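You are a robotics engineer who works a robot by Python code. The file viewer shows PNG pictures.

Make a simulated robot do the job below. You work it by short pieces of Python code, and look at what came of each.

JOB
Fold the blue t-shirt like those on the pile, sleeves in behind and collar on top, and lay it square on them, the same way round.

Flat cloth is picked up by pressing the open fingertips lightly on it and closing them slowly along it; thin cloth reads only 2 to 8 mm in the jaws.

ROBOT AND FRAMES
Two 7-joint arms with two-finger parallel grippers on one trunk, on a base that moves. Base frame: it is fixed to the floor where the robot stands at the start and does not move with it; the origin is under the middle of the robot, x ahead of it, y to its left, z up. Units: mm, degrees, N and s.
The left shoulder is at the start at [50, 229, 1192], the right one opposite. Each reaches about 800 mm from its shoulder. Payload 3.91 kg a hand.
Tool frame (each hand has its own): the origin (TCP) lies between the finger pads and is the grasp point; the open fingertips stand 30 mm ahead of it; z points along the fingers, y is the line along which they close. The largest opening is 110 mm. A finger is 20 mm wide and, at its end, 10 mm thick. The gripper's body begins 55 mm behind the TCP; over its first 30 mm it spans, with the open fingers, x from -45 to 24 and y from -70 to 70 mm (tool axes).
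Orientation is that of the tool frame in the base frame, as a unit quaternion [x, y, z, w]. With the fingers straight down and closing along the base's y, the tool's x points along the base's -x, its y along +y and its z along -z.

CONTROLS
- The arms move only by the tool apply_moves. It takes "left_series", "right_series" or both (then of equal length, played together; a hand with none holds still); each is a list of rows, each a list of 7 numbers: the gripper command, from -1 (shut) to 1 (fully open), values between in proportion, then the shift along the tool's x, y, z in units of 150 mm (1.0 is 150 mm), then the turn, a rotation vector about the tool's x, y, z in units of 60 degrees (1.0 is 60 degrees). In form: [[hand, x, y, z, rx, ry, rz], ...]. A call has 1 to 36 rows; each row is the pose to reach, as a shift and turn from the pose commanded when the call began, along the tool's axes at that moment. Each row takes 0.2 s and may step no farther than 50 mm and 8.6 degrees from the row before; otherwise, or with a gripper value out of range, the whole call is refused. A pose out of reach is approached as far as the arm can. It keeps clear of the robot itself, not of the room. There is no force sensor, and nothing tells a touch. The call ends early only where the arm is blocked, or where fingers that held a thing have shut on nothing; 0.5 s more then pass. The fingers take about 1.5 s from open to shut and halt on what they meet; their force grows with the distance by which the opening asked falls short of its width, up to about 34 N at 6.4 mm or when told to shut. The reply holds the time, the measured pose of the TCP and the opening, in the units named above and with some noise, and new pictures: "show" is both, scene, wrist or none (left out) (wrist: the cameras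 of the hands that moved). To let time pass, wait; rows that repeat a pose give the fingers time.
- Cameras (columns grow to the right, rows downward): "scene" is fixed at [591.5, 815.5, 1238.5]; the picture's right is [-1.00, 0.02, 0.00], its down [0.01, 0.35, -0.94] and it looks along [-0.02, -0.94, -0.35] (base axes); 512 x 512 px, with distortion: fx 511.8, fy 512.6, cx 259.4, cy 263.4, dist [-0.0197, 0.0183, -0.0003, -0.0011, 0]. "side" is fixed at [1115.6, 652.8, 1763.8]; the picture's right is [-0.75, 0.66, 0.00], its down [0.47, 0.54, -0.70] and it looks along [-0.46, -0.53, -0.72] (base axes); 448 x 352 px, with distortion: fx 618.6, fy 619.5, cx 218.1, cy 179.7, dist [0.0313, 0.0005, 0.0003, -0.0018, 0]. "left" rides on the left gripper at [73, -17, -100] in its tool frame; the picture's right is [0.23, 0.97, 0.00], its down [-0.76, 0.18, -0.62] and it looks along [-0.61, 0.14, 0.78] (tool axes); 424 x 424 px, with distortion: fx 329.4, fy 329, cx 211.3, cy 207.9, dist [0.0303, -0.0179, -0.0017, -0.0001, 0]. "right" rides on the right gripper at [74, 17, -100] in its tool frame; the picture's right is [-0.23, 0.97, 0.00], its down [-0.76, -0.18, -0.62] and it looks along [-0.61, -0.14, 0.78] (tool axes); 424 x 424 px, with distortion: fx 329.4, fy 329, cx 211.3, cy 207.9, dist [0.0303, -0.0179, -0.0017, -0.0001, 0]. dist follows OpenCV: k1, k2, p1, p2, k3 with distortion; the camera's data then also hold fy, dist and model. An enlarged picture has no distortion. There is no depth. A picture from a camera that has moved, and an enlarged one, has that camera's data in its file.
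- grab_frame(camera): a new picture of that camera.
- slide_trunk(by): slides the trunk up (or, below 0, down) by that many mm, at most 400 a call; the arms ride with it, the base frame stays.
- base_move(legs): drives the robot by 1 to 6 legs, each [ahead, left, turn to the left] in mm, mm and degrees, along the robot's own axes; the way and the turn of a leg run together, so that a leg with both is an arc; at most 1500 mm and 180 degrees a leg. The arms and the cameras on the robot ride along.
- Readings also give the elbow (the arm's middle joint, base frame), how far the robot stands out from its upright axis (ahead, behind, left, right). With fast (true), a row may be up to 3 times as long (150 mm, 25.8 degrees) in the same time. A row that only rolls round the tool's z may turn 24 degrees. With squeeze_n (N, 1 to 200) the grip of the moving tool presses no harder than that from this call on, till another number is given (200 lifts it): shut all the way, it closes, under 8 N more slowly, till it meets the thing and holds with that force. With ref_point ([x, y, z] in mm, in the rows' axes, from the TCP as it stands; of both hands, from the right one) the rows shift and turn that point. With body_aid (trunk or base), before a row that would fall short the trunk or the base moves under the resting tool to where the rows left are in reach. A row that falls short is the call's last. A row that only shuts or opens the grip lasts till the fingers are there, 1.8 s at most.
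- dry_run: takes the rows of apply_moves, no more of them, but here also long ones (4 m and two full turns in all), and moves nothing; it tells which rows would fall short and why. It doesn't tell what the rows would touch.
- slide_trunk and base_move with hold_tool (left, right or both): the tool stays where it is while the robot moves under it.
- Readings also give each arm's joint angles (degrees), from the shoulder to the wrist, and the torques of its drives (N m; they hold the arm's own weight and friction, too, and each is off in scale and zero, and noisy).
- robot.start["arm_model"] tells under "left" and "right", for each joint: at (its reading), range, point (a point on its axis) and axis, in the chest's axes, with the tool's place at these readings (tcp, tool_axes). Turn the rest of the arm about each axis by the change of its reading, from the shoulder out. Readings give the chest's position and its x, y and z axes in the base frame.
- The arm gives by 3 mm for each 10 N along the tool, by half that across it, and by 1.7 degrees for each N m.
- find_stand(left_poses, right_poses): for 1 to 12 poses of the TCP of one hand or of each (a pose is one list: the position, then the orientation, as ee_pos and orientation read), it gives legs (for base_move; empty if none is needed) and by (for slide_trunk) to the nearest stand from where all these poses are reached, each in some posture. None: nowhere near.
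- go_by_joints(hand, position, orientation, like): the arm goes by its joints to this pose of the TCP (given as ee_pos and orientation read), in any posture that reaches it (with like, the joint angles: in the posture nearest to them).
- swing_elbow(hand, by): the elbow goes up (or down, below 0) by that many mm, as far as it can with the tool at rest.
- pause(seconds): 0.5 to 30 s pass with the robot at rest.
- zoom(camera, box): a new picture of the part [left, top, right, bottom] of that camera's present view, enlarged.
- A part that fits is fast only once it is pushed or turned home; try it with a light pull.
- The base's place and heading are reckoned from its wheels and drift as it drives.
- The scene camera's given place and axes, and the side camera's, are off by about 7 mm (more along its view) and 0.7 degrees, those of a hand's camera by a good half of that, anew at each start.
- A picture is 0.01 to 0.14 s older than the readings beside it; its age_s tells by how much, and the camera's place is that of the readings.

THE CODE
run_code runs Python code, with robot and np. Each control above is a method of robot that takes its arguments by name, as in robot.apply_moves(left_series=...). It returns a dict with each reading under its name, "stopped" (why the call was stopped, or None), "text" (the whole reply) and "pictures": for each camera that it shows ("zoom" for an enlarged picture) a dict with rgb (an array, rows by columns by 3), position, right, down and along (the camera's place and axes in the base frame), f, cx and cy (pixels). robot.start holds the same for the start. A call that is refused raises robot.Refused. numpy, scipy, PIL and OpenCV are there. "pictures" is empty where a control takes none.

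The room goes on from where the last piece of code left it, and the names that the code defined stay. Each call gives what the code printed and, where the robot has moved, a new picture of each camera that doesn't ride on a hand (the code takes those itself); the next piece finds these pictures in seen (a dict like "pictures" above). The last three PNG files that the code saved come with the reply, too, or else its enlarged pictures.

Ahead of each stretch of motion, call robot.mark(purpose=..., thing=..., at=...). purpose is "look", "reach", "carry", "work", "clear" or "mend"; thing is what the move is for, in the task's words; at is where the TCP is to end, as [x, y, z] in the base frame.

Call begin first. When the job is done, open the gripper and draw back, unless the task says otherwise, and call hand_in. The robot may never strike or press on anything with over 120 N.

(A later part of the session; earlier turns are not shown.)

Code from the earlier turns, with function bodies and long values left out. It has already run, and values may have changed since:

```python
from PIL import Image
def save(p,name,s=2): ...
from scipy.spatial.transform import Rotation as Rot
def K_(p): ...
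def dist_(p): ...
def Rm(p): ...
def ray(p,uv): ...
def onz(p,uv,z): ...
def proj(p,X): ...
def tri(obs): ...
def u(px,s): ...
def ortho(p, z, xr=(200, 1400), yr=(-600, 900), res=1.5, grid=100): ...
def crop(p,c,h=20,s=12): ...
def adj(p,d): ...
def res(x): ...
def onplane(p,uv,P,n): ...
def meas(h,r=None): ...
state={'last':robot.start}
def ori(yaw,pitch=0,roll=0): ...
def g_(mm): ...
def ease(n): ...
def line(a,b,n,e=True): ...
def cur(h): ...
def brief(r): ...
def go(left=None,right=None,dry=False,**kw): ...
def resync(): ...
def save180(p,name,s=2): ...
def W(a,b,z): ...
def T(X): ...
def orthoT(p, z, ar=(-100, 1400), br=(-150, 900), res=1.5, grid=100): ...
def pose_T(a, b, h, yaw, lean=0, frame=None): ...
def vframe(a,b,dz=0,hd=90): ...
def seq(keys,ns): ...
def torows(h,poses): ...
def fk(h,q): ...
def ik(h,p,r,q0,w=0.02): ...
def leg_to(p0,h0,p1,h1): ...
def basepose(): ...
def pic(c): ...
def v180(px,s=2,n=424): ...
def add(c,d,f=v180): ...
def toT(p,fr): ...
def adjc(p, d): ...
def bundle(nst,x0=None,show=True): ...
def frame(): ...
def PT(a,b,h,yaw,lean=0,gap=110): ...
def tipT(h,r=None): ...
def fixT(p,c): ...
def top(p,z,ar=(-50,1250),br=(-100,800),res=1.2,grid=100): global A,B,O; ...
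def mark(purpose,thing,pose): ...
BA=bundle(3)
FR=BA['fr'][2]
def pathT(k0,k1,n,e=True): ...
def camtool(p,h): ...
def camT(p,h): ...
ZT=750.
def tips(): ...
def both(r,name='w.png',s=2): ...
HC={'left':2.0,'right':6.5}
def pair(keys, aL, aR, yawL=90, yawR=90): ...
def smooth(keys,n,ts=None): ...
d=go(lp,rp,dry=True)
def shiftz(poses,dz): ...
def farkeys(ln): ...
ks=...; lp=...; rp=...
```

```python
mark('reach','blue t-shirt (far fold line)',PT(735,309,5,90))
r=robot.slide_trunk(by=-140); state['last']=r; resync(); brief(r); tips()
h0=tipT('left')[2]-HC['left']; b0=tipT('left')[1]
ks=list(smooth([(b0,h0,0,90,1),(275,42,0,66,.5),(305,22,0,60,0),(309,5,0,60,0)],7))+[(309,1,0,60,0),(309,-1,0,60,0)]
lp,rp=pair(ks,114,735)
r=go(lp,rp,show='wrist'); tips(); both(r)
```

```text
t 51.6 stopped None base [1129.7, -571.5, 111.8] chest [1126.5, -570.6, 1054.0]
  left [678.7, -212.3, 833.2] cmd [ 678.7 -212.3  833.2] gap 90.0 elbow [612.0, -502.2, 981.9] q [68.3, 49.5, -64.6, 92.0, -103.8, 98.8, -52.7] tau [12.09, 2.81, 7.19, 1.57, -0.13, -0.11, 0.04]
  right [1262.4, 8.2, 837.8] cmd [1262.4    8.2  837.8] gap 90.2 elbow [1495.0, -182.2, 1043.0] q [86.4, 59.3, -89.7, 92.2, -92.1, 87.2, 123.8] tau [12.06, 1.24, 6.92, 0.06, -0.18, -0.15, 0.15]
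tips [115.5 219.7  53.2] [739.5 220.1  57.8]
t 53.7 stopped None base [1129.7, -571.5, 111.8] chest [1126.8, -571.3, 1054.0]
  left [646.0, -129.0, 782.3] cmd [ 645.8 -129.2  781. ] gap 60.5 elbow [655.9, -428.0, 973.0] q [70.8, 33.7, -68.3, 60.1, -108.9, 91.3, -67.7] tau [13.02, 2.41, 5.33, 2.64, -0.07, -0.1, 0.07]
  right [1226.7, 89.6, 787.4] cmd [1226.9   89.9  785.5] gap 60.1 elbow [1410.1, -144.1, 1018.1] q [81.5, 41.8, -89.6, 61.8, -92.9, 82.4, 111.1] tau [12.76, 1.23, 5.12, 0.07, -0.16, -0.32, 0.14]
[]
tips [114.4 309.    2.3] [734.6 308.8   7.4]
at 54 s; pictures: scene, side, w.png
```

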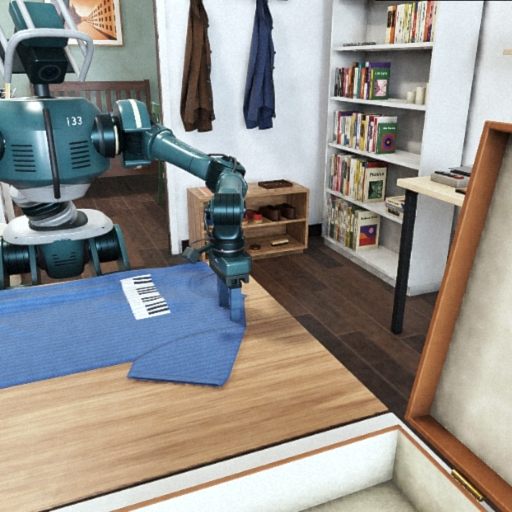

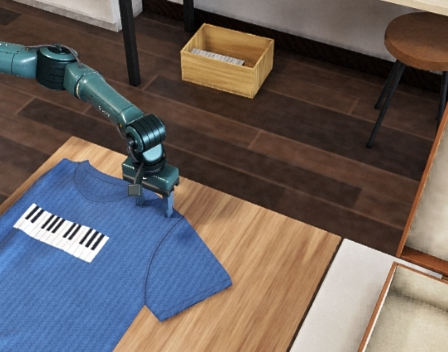

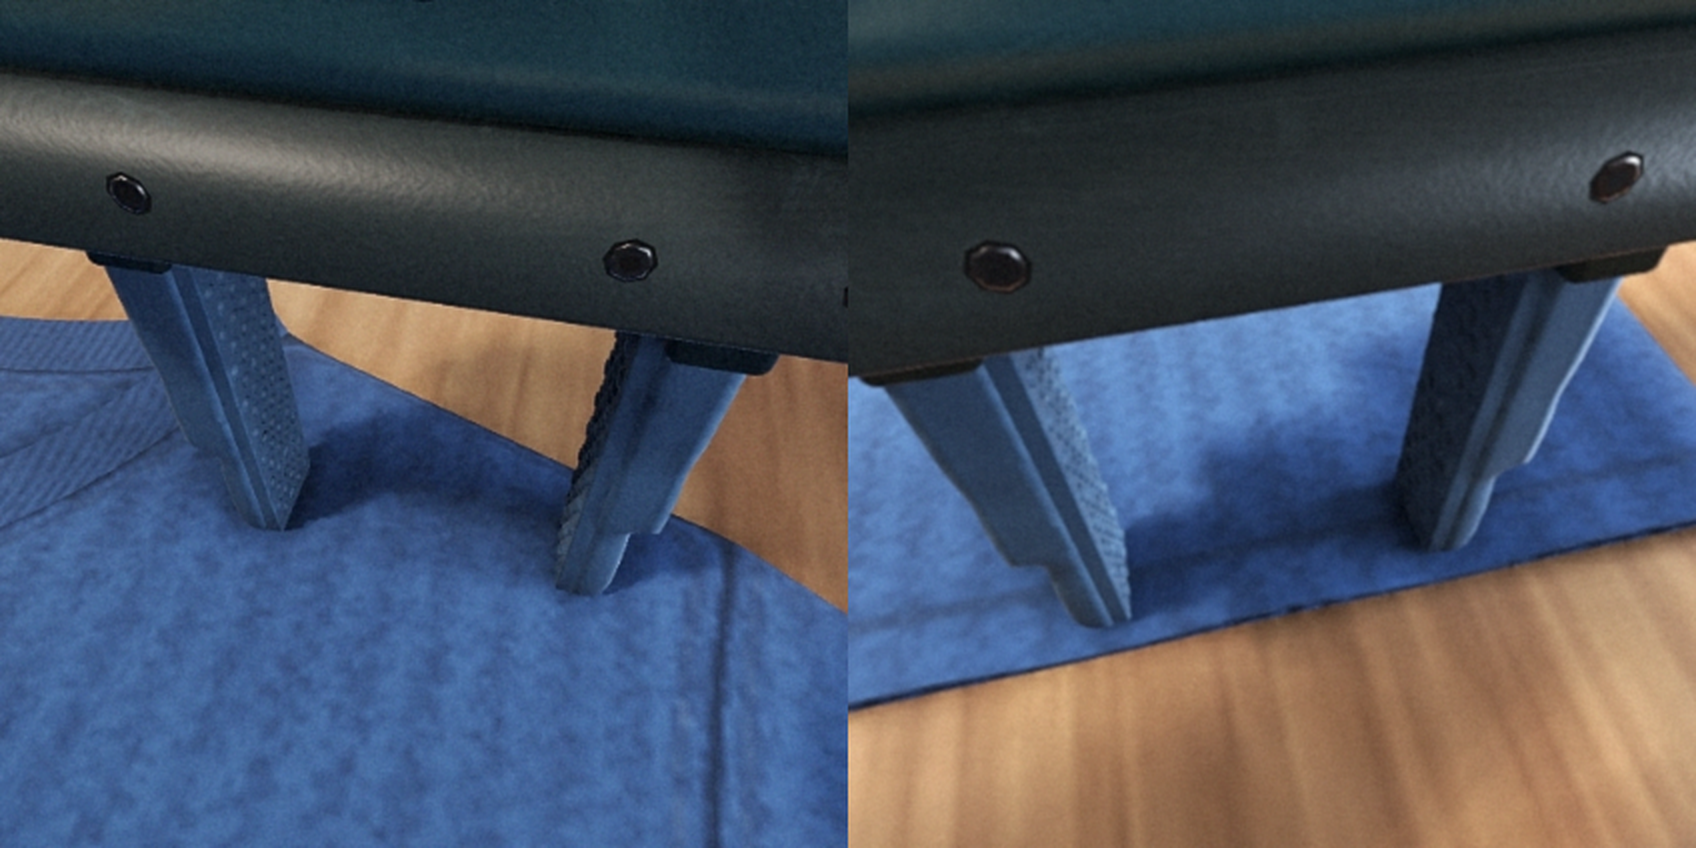

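```python
mark('work','blue t-shirt (pinch the far fold line)',PT(735,282,5,90))
ks=[(309-(60-g)/2,-1.7,0,g,0) for g in[55,50,45,40,35,30,25,20,14]]+[(282,-1.7,0,0,0)]*3
lp,rp=pair(ks,114,735)
r=go(lp,rp,show='wrist'); tips(); both(r)
zr=robot.zoom(camera='right',box=[140,70,280,210])['pictures']['zoom']; save180(zr,'z2.png',2)
zd=robot.zoom(camera='side',box=[0,90,300,352])['pictures']['zoom']; save(zd,'z1.png',2)
```

```text
t 56.7 stopped None base [1129.7, -571.4, 111.8] chest [1126.7, -571.1, 1053.8]
  left [655.2, -153.2, 782.5] cmd [ 655.3 -154.5  780.3] gap 4.7 elbow [640.2, -453.1, 967.9] q [68.6, 38.8, -68.0, 70.5, -108.4, 91.9, -62.7] tau [11.47, 3.15, 5.19, 1.75, 0.04, 0.37, 0.06]
  right [1235.7, 65.9, 787.1] cmd [1236.4   64.6  784.8] gap 4.5 elbow [1437.9, -154.1, 1019.0] q [81.0, 47.3, -89.6, 71.7, -93.6, 81.9, 115.9] tau [10.32, 2.27, 4.2, 0.39, 0.12, 0.43, 0.14]
[]
tips [114.3 283.3   2.5] [734.6 283.6   7.1]
at 57 s; pictures: scene, side, w.png, z2.png, z1.png
```

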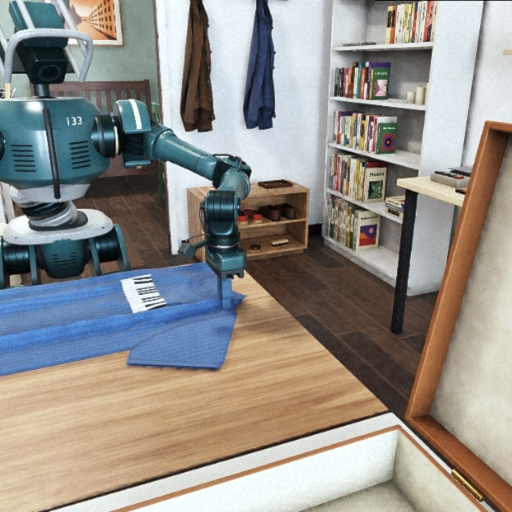

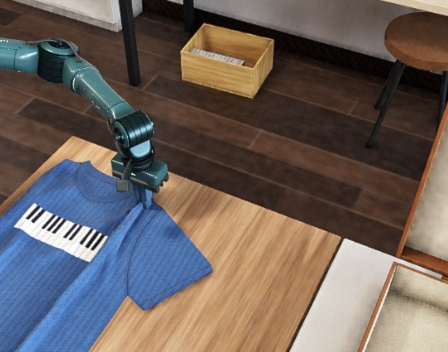

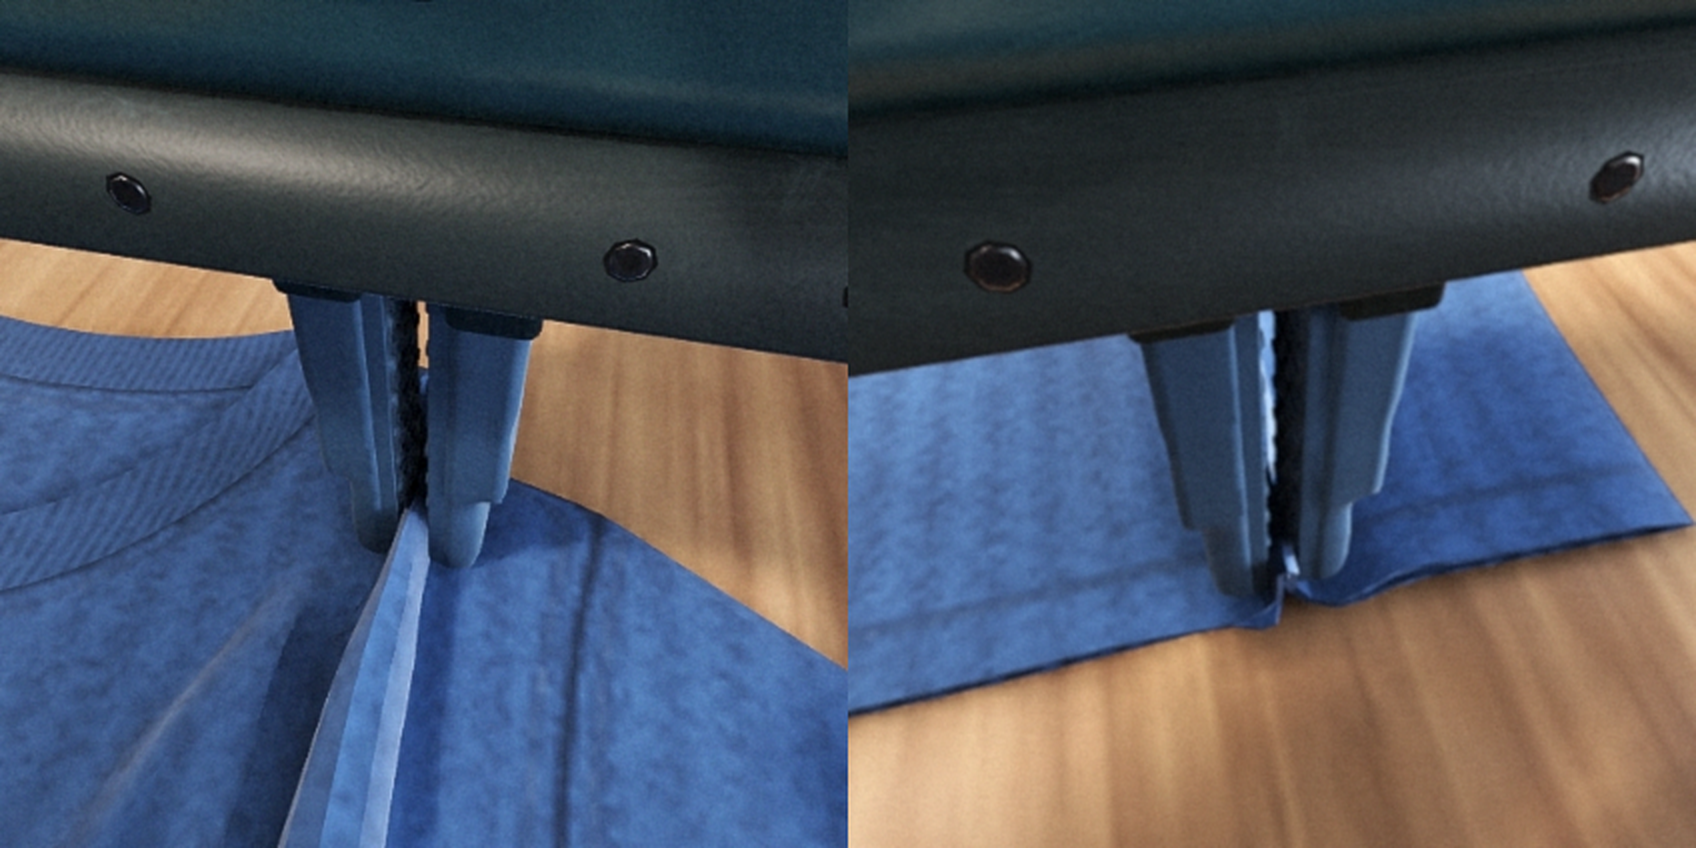

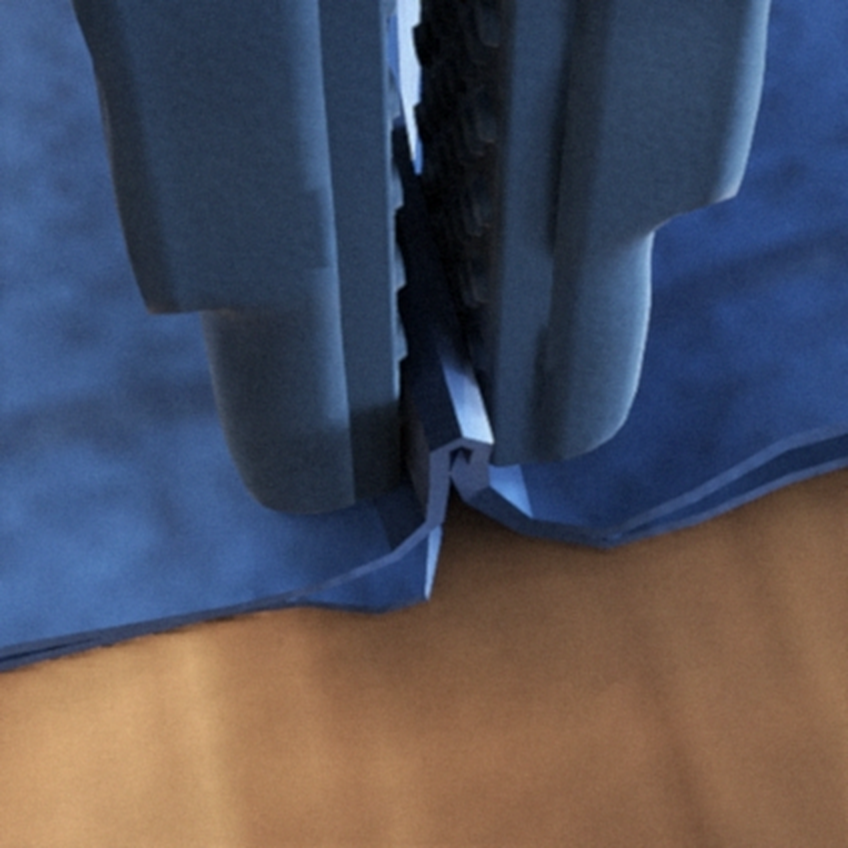

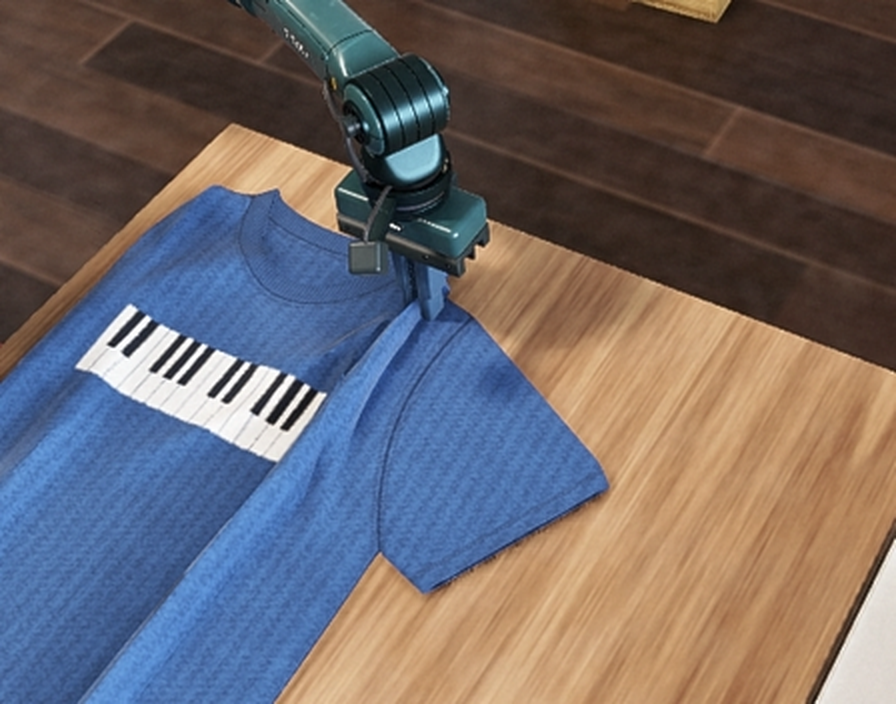

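```python
up,dn=farkeys(19)
lp,rp=pair(up,114,735)
d=go(lp,rp,dry=True)
if 'every row is in reach' in d['text']:
    mark('work','blue t-shirt (fold the far side and sleeve under)',PT(736,288,18,90,19))
    r=go(lp,rp,show='wrist'); tips(); both(r)
    zs=robot.zoom(camera='scene',box=[0,130,270,400])['pictures']['zoom']; save(zs,'z1.png',2)
    zd=robot.zoom(camera='side',box=[0,30,260,330])['pictures']['zoom']; save(zd,'z2.png',2)
```

```text
every row is in reach
t 60.4 stopped None base [1129.7, -571.5, 111.8] chest [1126.4, -570.2, 1052.6]
  left [733.6, -368.0, 1010.2] cmd [ 733.4 -368.7 1011. ] gap 4.5 elbow [586.1, -597.8, 1076.1] q [97.1, 69.5, -66.7, 123.3, -70.4, 113.3, -32.5] tau [7.53, -0.17, 6.2, -1.25, -0.17, 0.2, 0.09]
  right [1319.4, -147.7, 1014.4] cmd [1319.2 -147.8 1015.5] gap 4.4 elbow [1571.0, -258.0, 1081.1] q [106.7, 78.4, -76.2, 122.4, -69.7, 112.9, 139.8] tau [6.78, -0.8, 6.0, -1.48, -0.07, 0.14, 0.08]
[]
tips [111.8  54.6 230.2] [737.7  54.1 234.4]
at 62 s; pictures: scene, side, w.png, z1.png, z2.png
```

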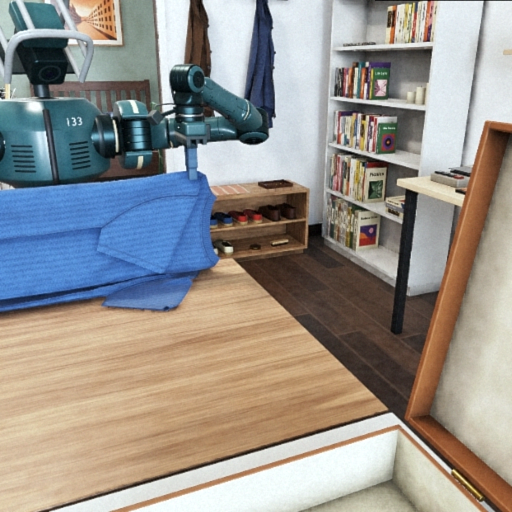

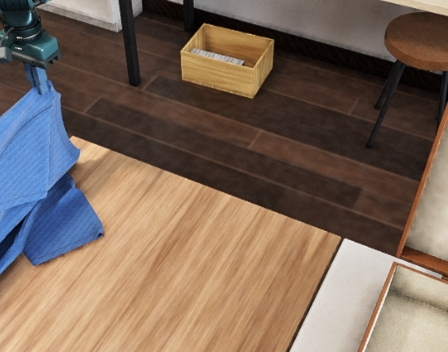

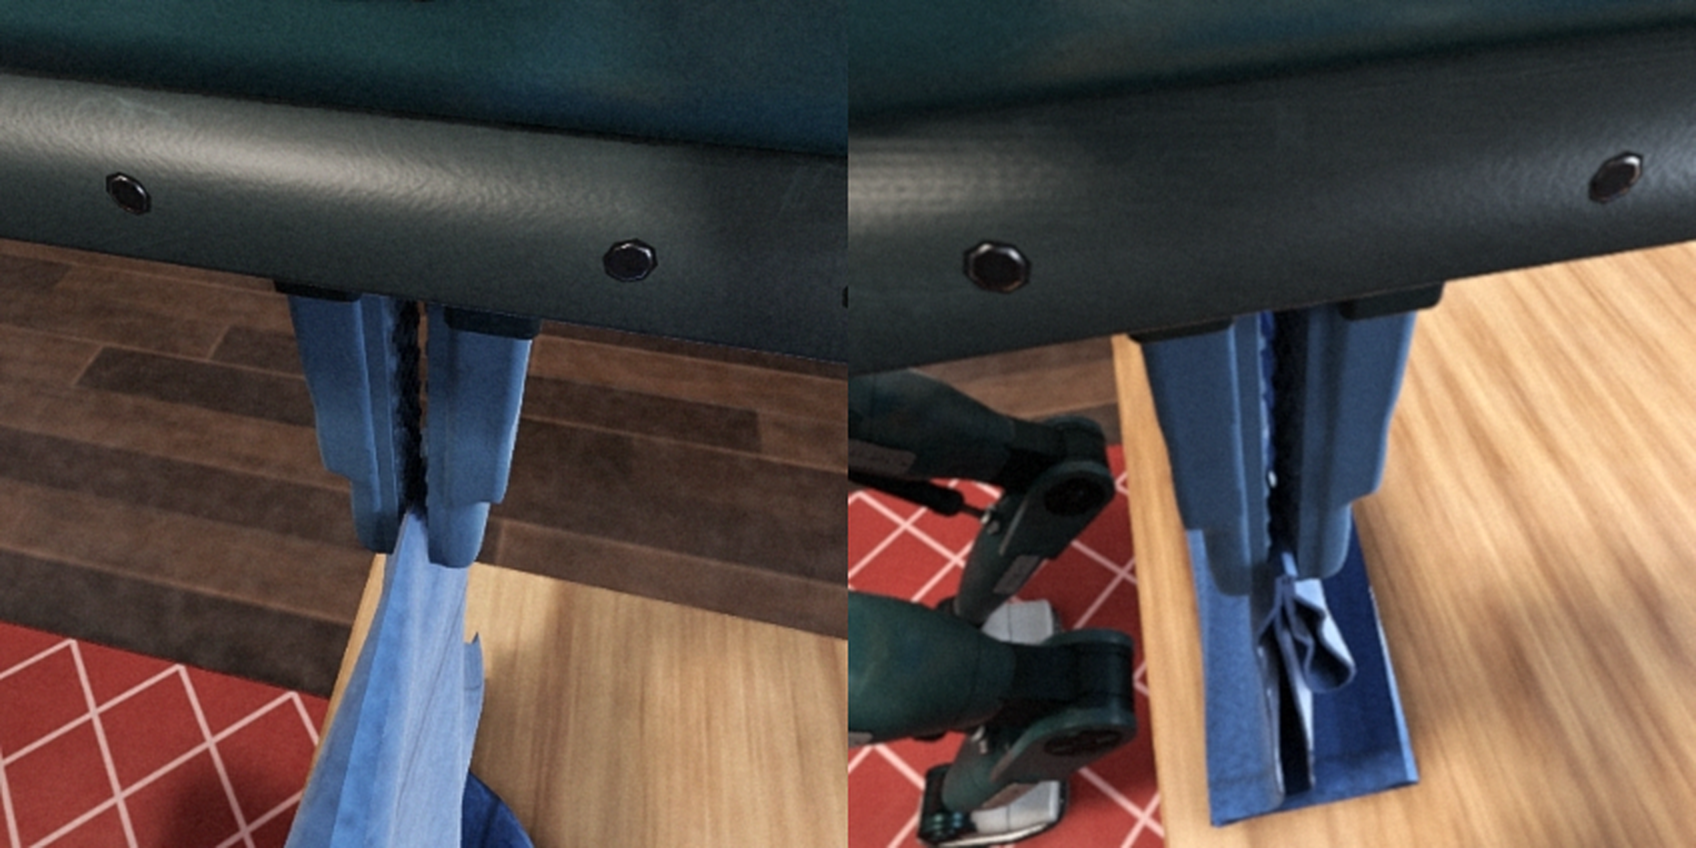

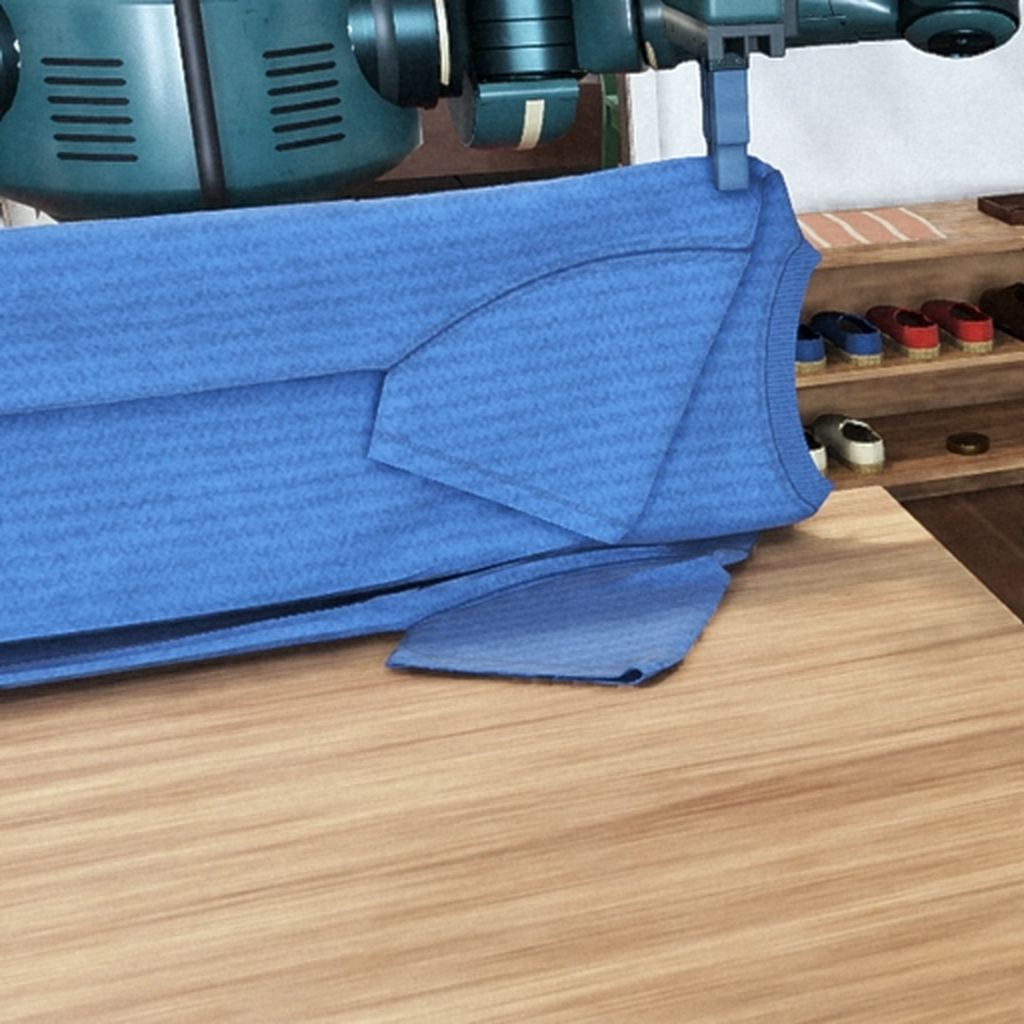

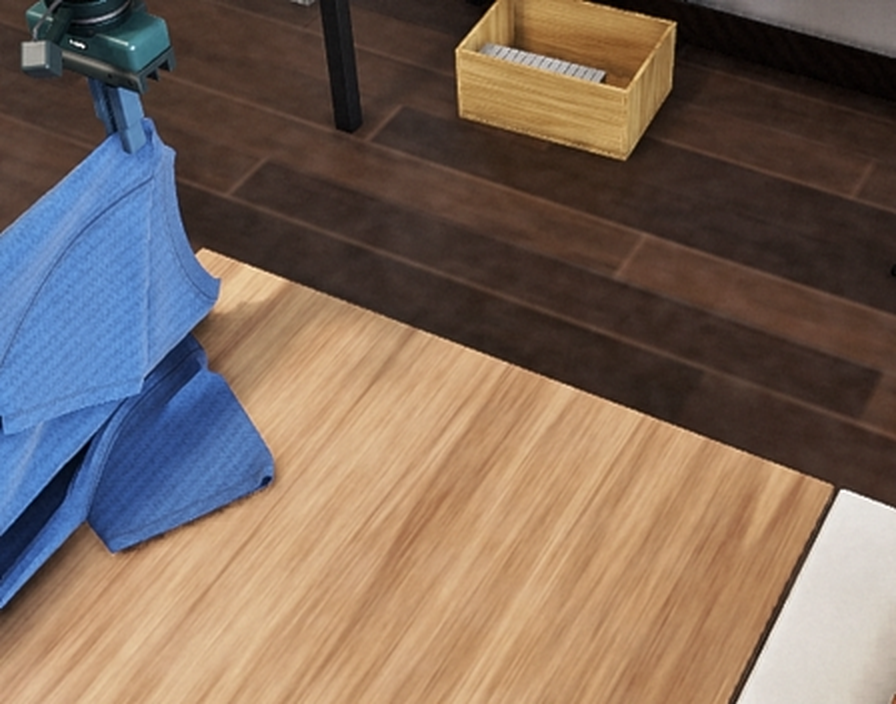

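```python
lp,rp=pair(dn,114,735)
d=go(lp,rp,dry=True)
if 'every row is in reach' in d['text']:
    r=go(lp,rp,show='wrist'); tips(); both(r)
    zs=robot.zoom(camera='scene',box=[0,160,270,400])['pictures']['zoom']; save(zs,'z1.png',2)
    zd=robot.zoom(camera='side',box=[0,90,260,352])['pictures']['zoom']; save(zd,'z2.png',2)
```

```text
every row is in reach
t 66.3 stopped None base [1129.7, -571.5, 111.8] chest [1126.6, -570.5, 1052.2]
  left [648.6, -140.3, 791.3] cmd [ 648.8 -140.1  792.4] gap 4.5 elbow [699.1, -373.2, 1006.0] q [80.6, 21.6, -84.7, 33.2, -92.7, 102.3, -79.1] tau [17.16, 0.94, 4.09, 0.84, -0.2, 0.2, 0.02]
  right [1231.7, 79.5, 795.6] cmd [1231.8   79.7  796.9] gap 4.4 elbow [1338.0, -130.9, 1018.0] q [83.2, 28.3, -92.8, 35.7, -85.6, 100.6, 98.6] tau [17.02, 2.0, 4.38, -0.01, -0.08, 0.12, 0.19]
[]
tips [112.8 287.9  12.9] [735.8 287.8  17.2]
at 67 s; pictures: scene, side, w.png, z1.png, z2.png
```

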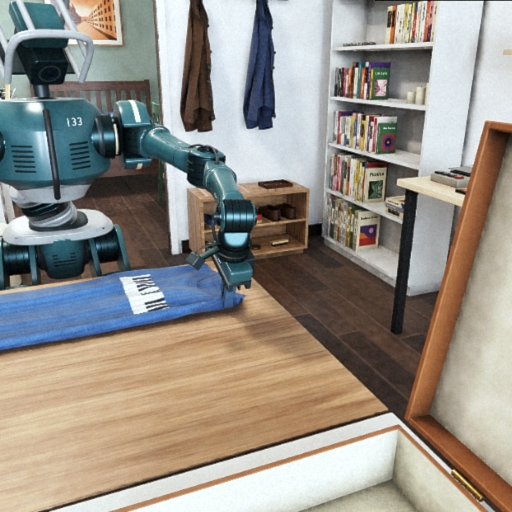

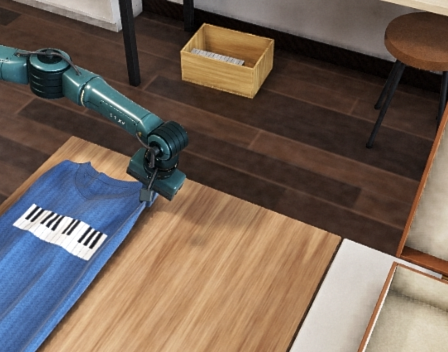

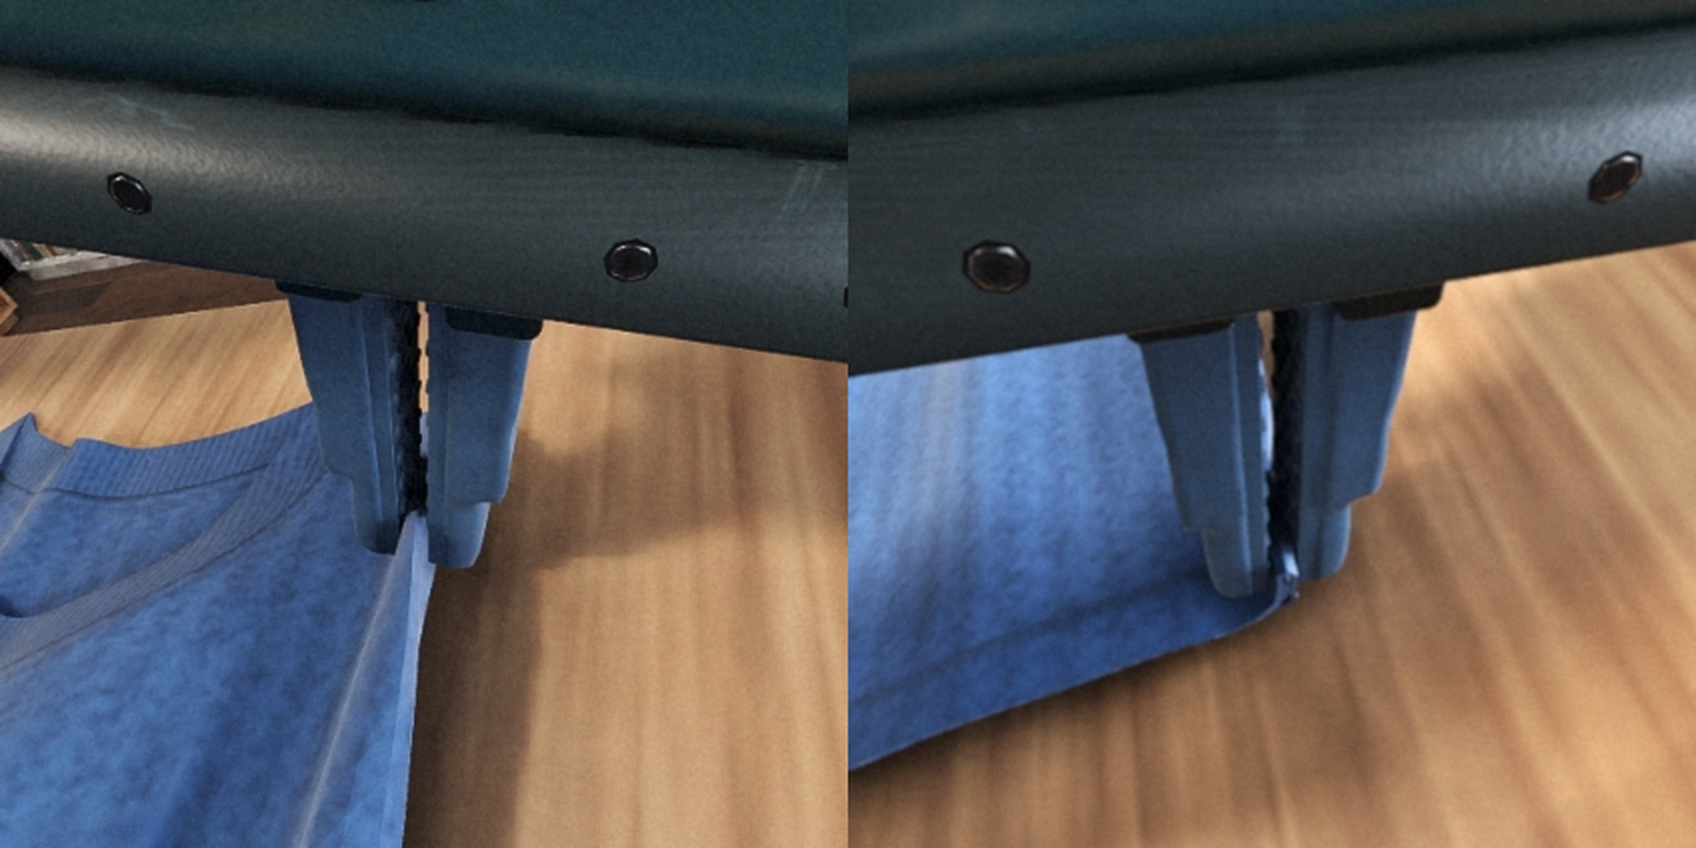

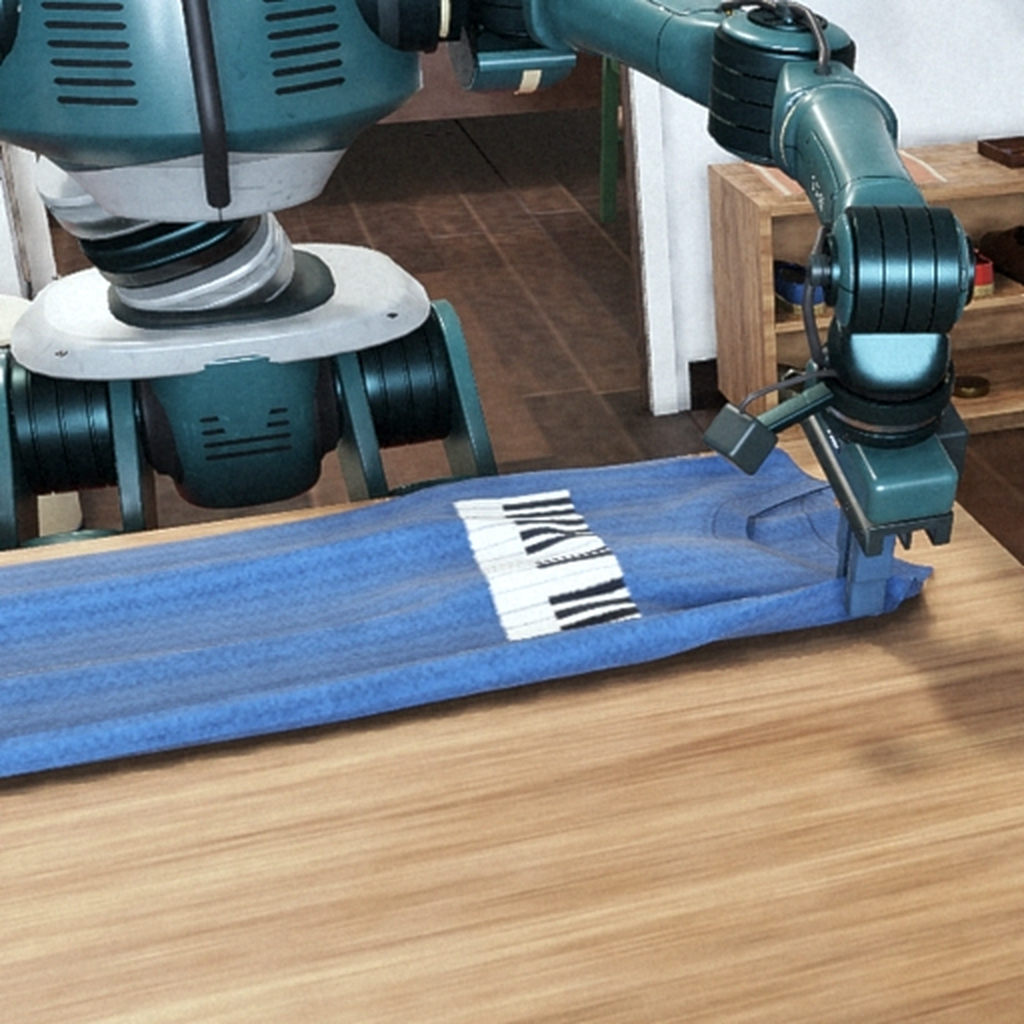

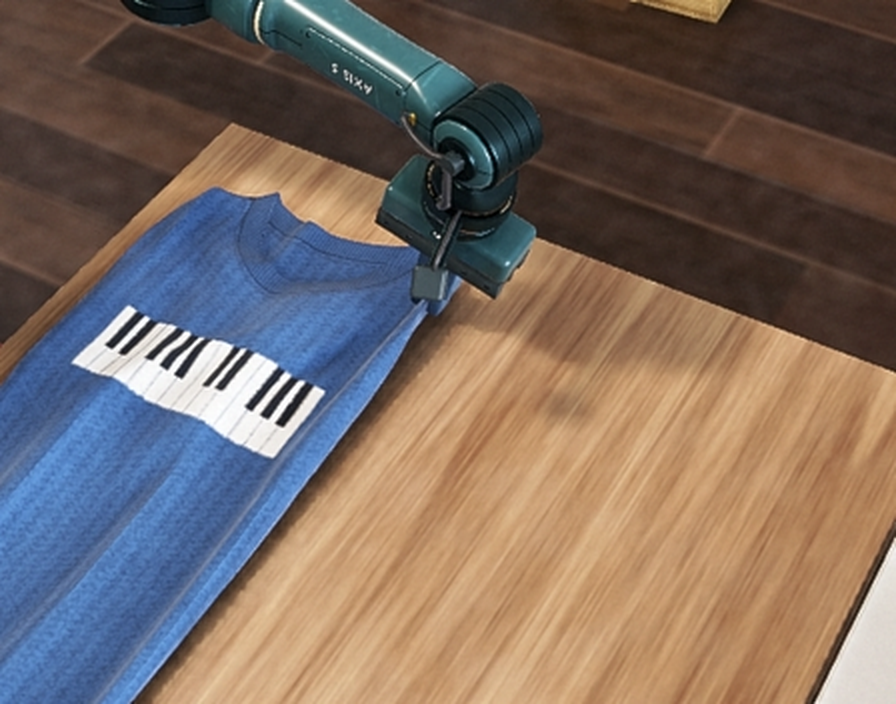

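```python
ims=[top(p,765,ar=(0,800),br=(-50,400),res=.9,grid=50) for p in(fixT(zd,'side'),fixT(zs,'scene'))]
Image.fromarray(np.vstack(ims)).save('o.png')
```

```text
at 67 s; pictures: o.png
```

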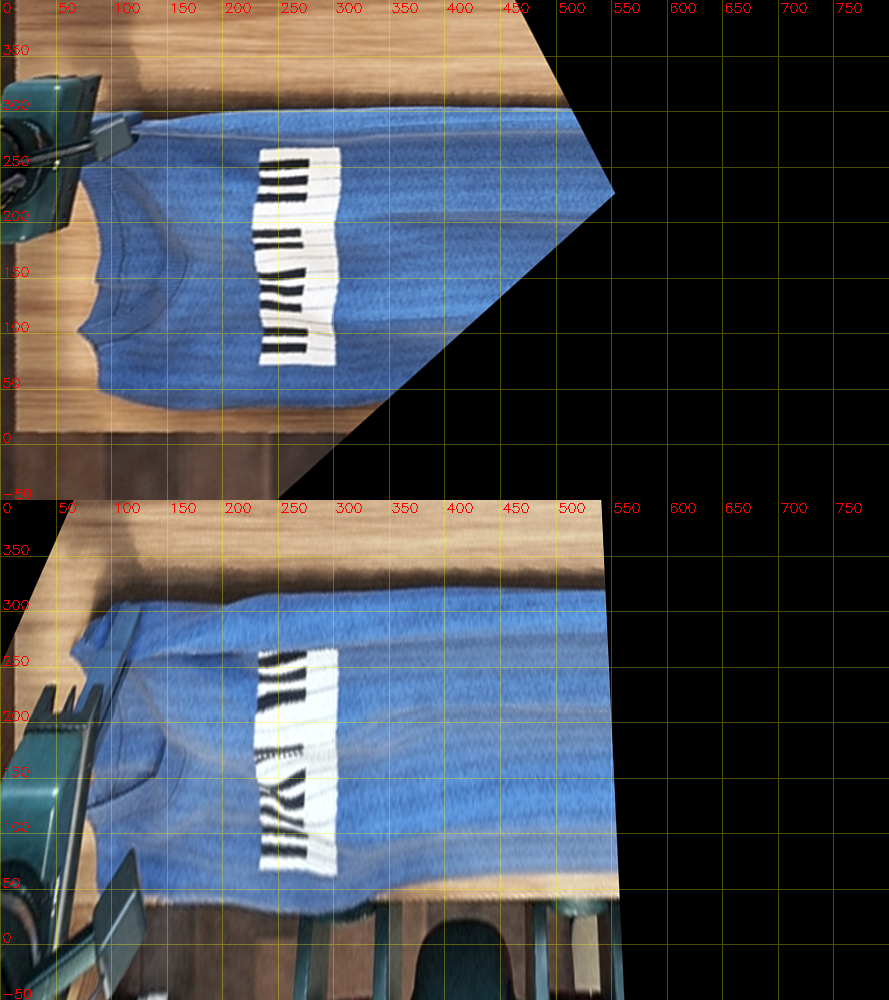

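```python
kl=[(292,11,19,0,1),(296,10,19,0,1),(296,10,19,28,1)]+list(smooth([(296,10,19,28,1),(302,36,17,34,1),(296,80,10,50,1),(270,150,3,70,1),(240,200,0,76,1)],10))
kr=[(289.5,11,19,0,1),(291,10,19,0,1),(291,10,19,28,1)]+list(smooth([(291,10,19,28,1),(297,36,17,34,1),(292,80,10,50,1),(270,150,3,70,1),(240,200,0,76,1)],10))
w=np.r_[np.zeros(6),ease(7)]
lp=[PT(113+100*t,b,h+HC['left'],90+25*t,l,g) for (b,h,l,g,s),t in zip(kl,w)]
rp=[PT(736-30*t,b,h+HC['right'],90+10*t,l,g) for (b,h,l,g,s),t in zip(kr,w)]
d=go(lp,rp,dry=True)
if 'every row is in reach' in d['text']:
    mark('clear','blue t-shirt (far fold)',rp[-1])
    r=go(lp,rp,show='wrist'); tips(); both(r)
    zs=robot.zoom(camera='scene',box=[0,160,270,400])['pictures']['zoom']; save(zs,'z1.png',2)
    zd=robot.zoom(camera='side',box=[0,90,260,352])['pictures']['zoom']
    ims=[top(p,763,ar=(0,800),br=(-50,400),res=.9,grid=50) for p in(fixT(zd,'side'),camT(r['pictures']['right'],'right'))]
    Image.fromarray(np.vstack(ims)).save('o.png')
print('cabinet',onz(BA['cams']['R2'],v180((551,478)),0).round())
```

```text
every row is in reach
t 70.0 stopped None base [1129.7, -571.5, 111.8] chest [1126.4, -570.2, 1052.5]
  left [763.2, -158.9, 980.8] cmd [ 762.8 -158.9  982. ] gap 74.0 elbow [647.1, -427.0, 1099.9] q [99.9, 35.4, -83.3, 83.1, -83.4, 103.2, -16.9] tau [14.19, 0.11, 7.46, -0.31, 0.01, 0.08, 0.01]
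  right [1223.8, 15.0, 985.8] cmd [1224.1   15.1  986.5] gap 74.4 elbow [1453.1, -162.1, 1096.9] q [101.4, 50.2, -84.5, 83.6, -84.1, 105.0, 115.8] tau [13.32, -0.95, 6.53, -0.47, -0.02, 0.01, 0.11]
[]
tips [213.4 239.9 200.8] [705.7 240.  205.8]
cabinet [1600.   13.    0.]
at 70 s; pictures: scene, side, w.png, z1.png, o.png
```

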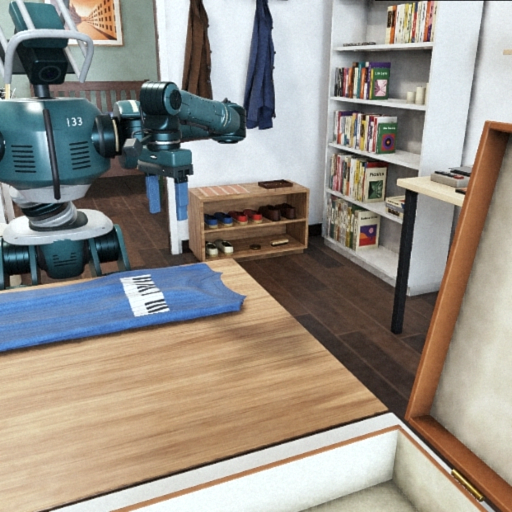

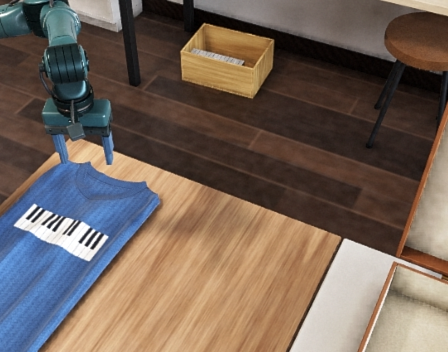

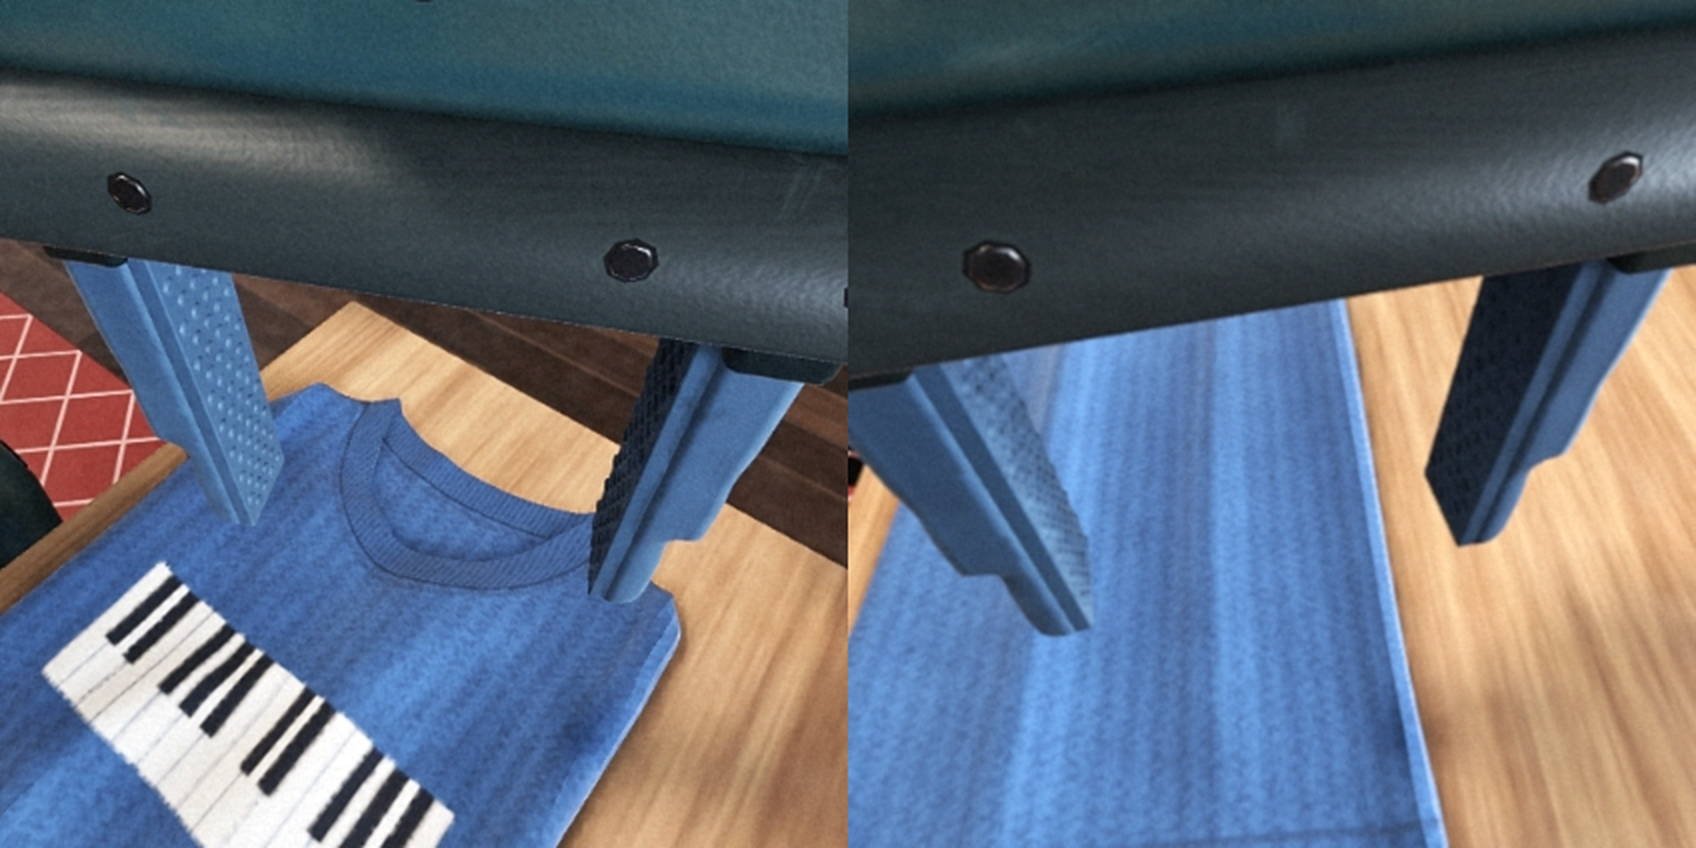

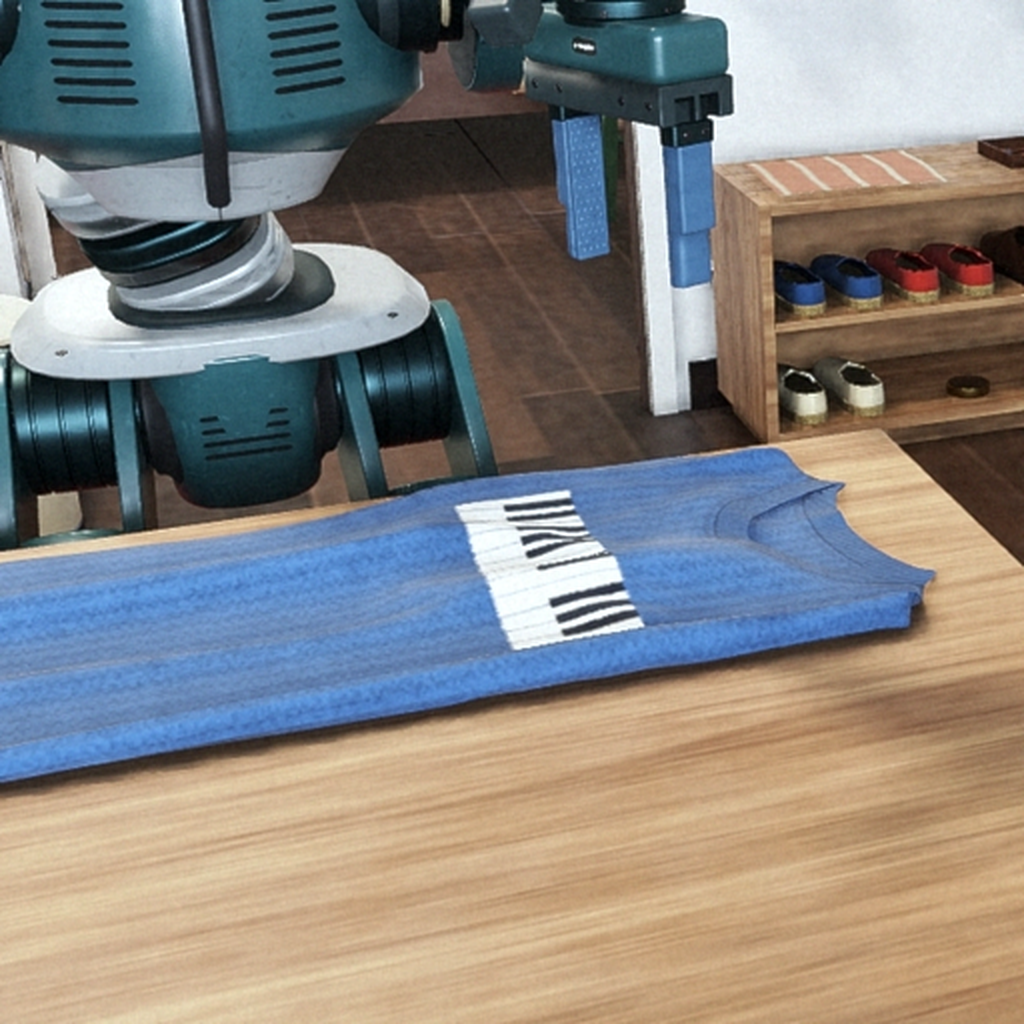

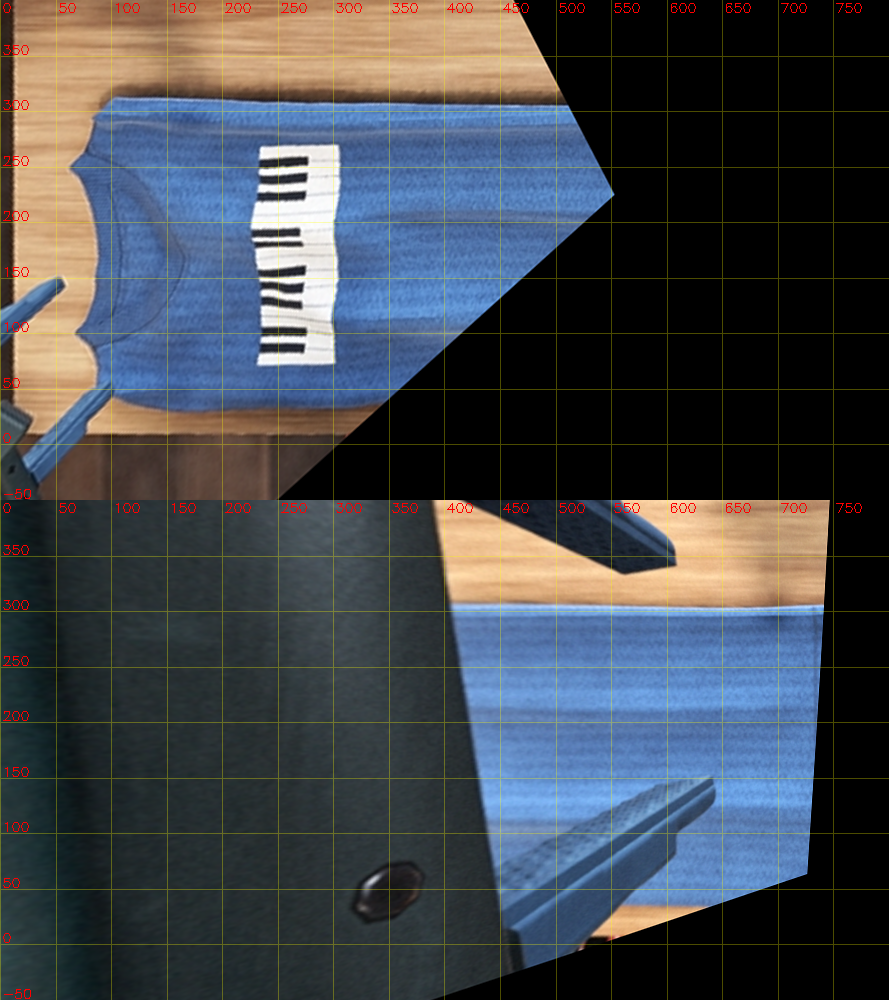

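```python
def Rz(d): return Rot.from_euler('z',d,degrees=True)
def gpose(c,ang,t,h,lean,gap,hand,fr=None):
    # c: centre (a,b) of the held line; ang: turn of the collar direction from +b (90 at the pick); t: offset to the right; lean>0 toward the collar
    Of,fa=fr if fr is not None else frame()
    ab=np.array([c[0],c[1],0])+Rz(ang).apply([t,0,0])
    rr=Rz(fa)*Rz(ang)*Rot.from_euler('x',-lean,degrees=True)*ori(180)
    tip=np.array([Of[0],Of[1],0])+Rz(fa).apply(ab)+[0,0,(Of[2] if Of[2] else ZT)+h+HC[hand]]
    return tip-30*rr.apply([0,0,1]),rr,g_(gap)
def gpair(keys,fr=None):
    # keys: (a,b,ang,halfwidth,h,lean,gap)
    return ([gpose((a,b),an,-w,h,l,g,'left',fr) for a,b,an,w,h,l,g in keys],[gpose((a,b),an,w,h,l,g,'right',fr) for a,b,an,w,h,l,g in keys])
PC=np.array([993.,99.]);PA=7.2
def pk(s,h,l,g=0,w=117): 
    c=PC+s*Rz(PA).apply([0,1,0])[:2]; return (c[0],c[1],PA,w,h,l,g)
def virt(sa,sb,dz,hd=90):
    # frame in which the present base stands at table place (sa,sb), the trunk dz higher than now
    p,h0=basepose(); fa=h0-hd; o=p-Rz(fa).apply([sa,sb,0]); o[2]=ZT-dz; return (o,fa)
p,h0=basepose(); print('robot in table frame',Rz(-FR[1]).apply(p-frame()[0]).round(),h0-FR[1])
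for sa,sb,dz,ltop in[(950,-275,200,-40),(950,-275,150,-40),(900,-275,200,-40),(950,-260,200,-35)]:
    l1,r1=gpair([(420,170,90,115,120,0,70),(420,170,90,115,3,0,70),(420,170,90,117,400-dz,0,0)])
    l2,r2=gpair([(420,170,an,117,400,0,0) for an in(70,50,30,PA)],frame()[:1]+(FR[1],)); l2,r2=shiftz(l2,dz),shiftz(r2,dz)
    l3,r3=gpair([pk(150,400,-15),pk(250,400,-28),pk(365,390,ltop)]+[pk(s,35+(s-15)*.935+15,ltop+(-30-ltop)*(1-s/320)) for s in(320,270,220,170,120,70,40,15)]+[pk(0,80,-28,36),pk(0,150,-15,60),pk(30,300,0,60)],virt(sa,sb,dz))
    print(sa,sb,dz,ltop); go(l1+l2+l3,r1+r2+r3,dry=True)
```

```text
robot in table frame [ 411. -276.    0.] 91.13850146513253
950 -275 200 -40
every row is in reach
950 -275 150 -40
every row is in reach
900 -275 200 -40
every row is in reach
950 -260 200 -35
right hand would fall short: row 18 (row 18: joint 5, 7 at its end (1 is at the shoulder); short by 13.0 mm and 0.0 degrees; another posture of the arm reaches the last pose; with body_aid the robot looks for a place from which the rows are in reach)
at 70 s; pictures: scene, side
```

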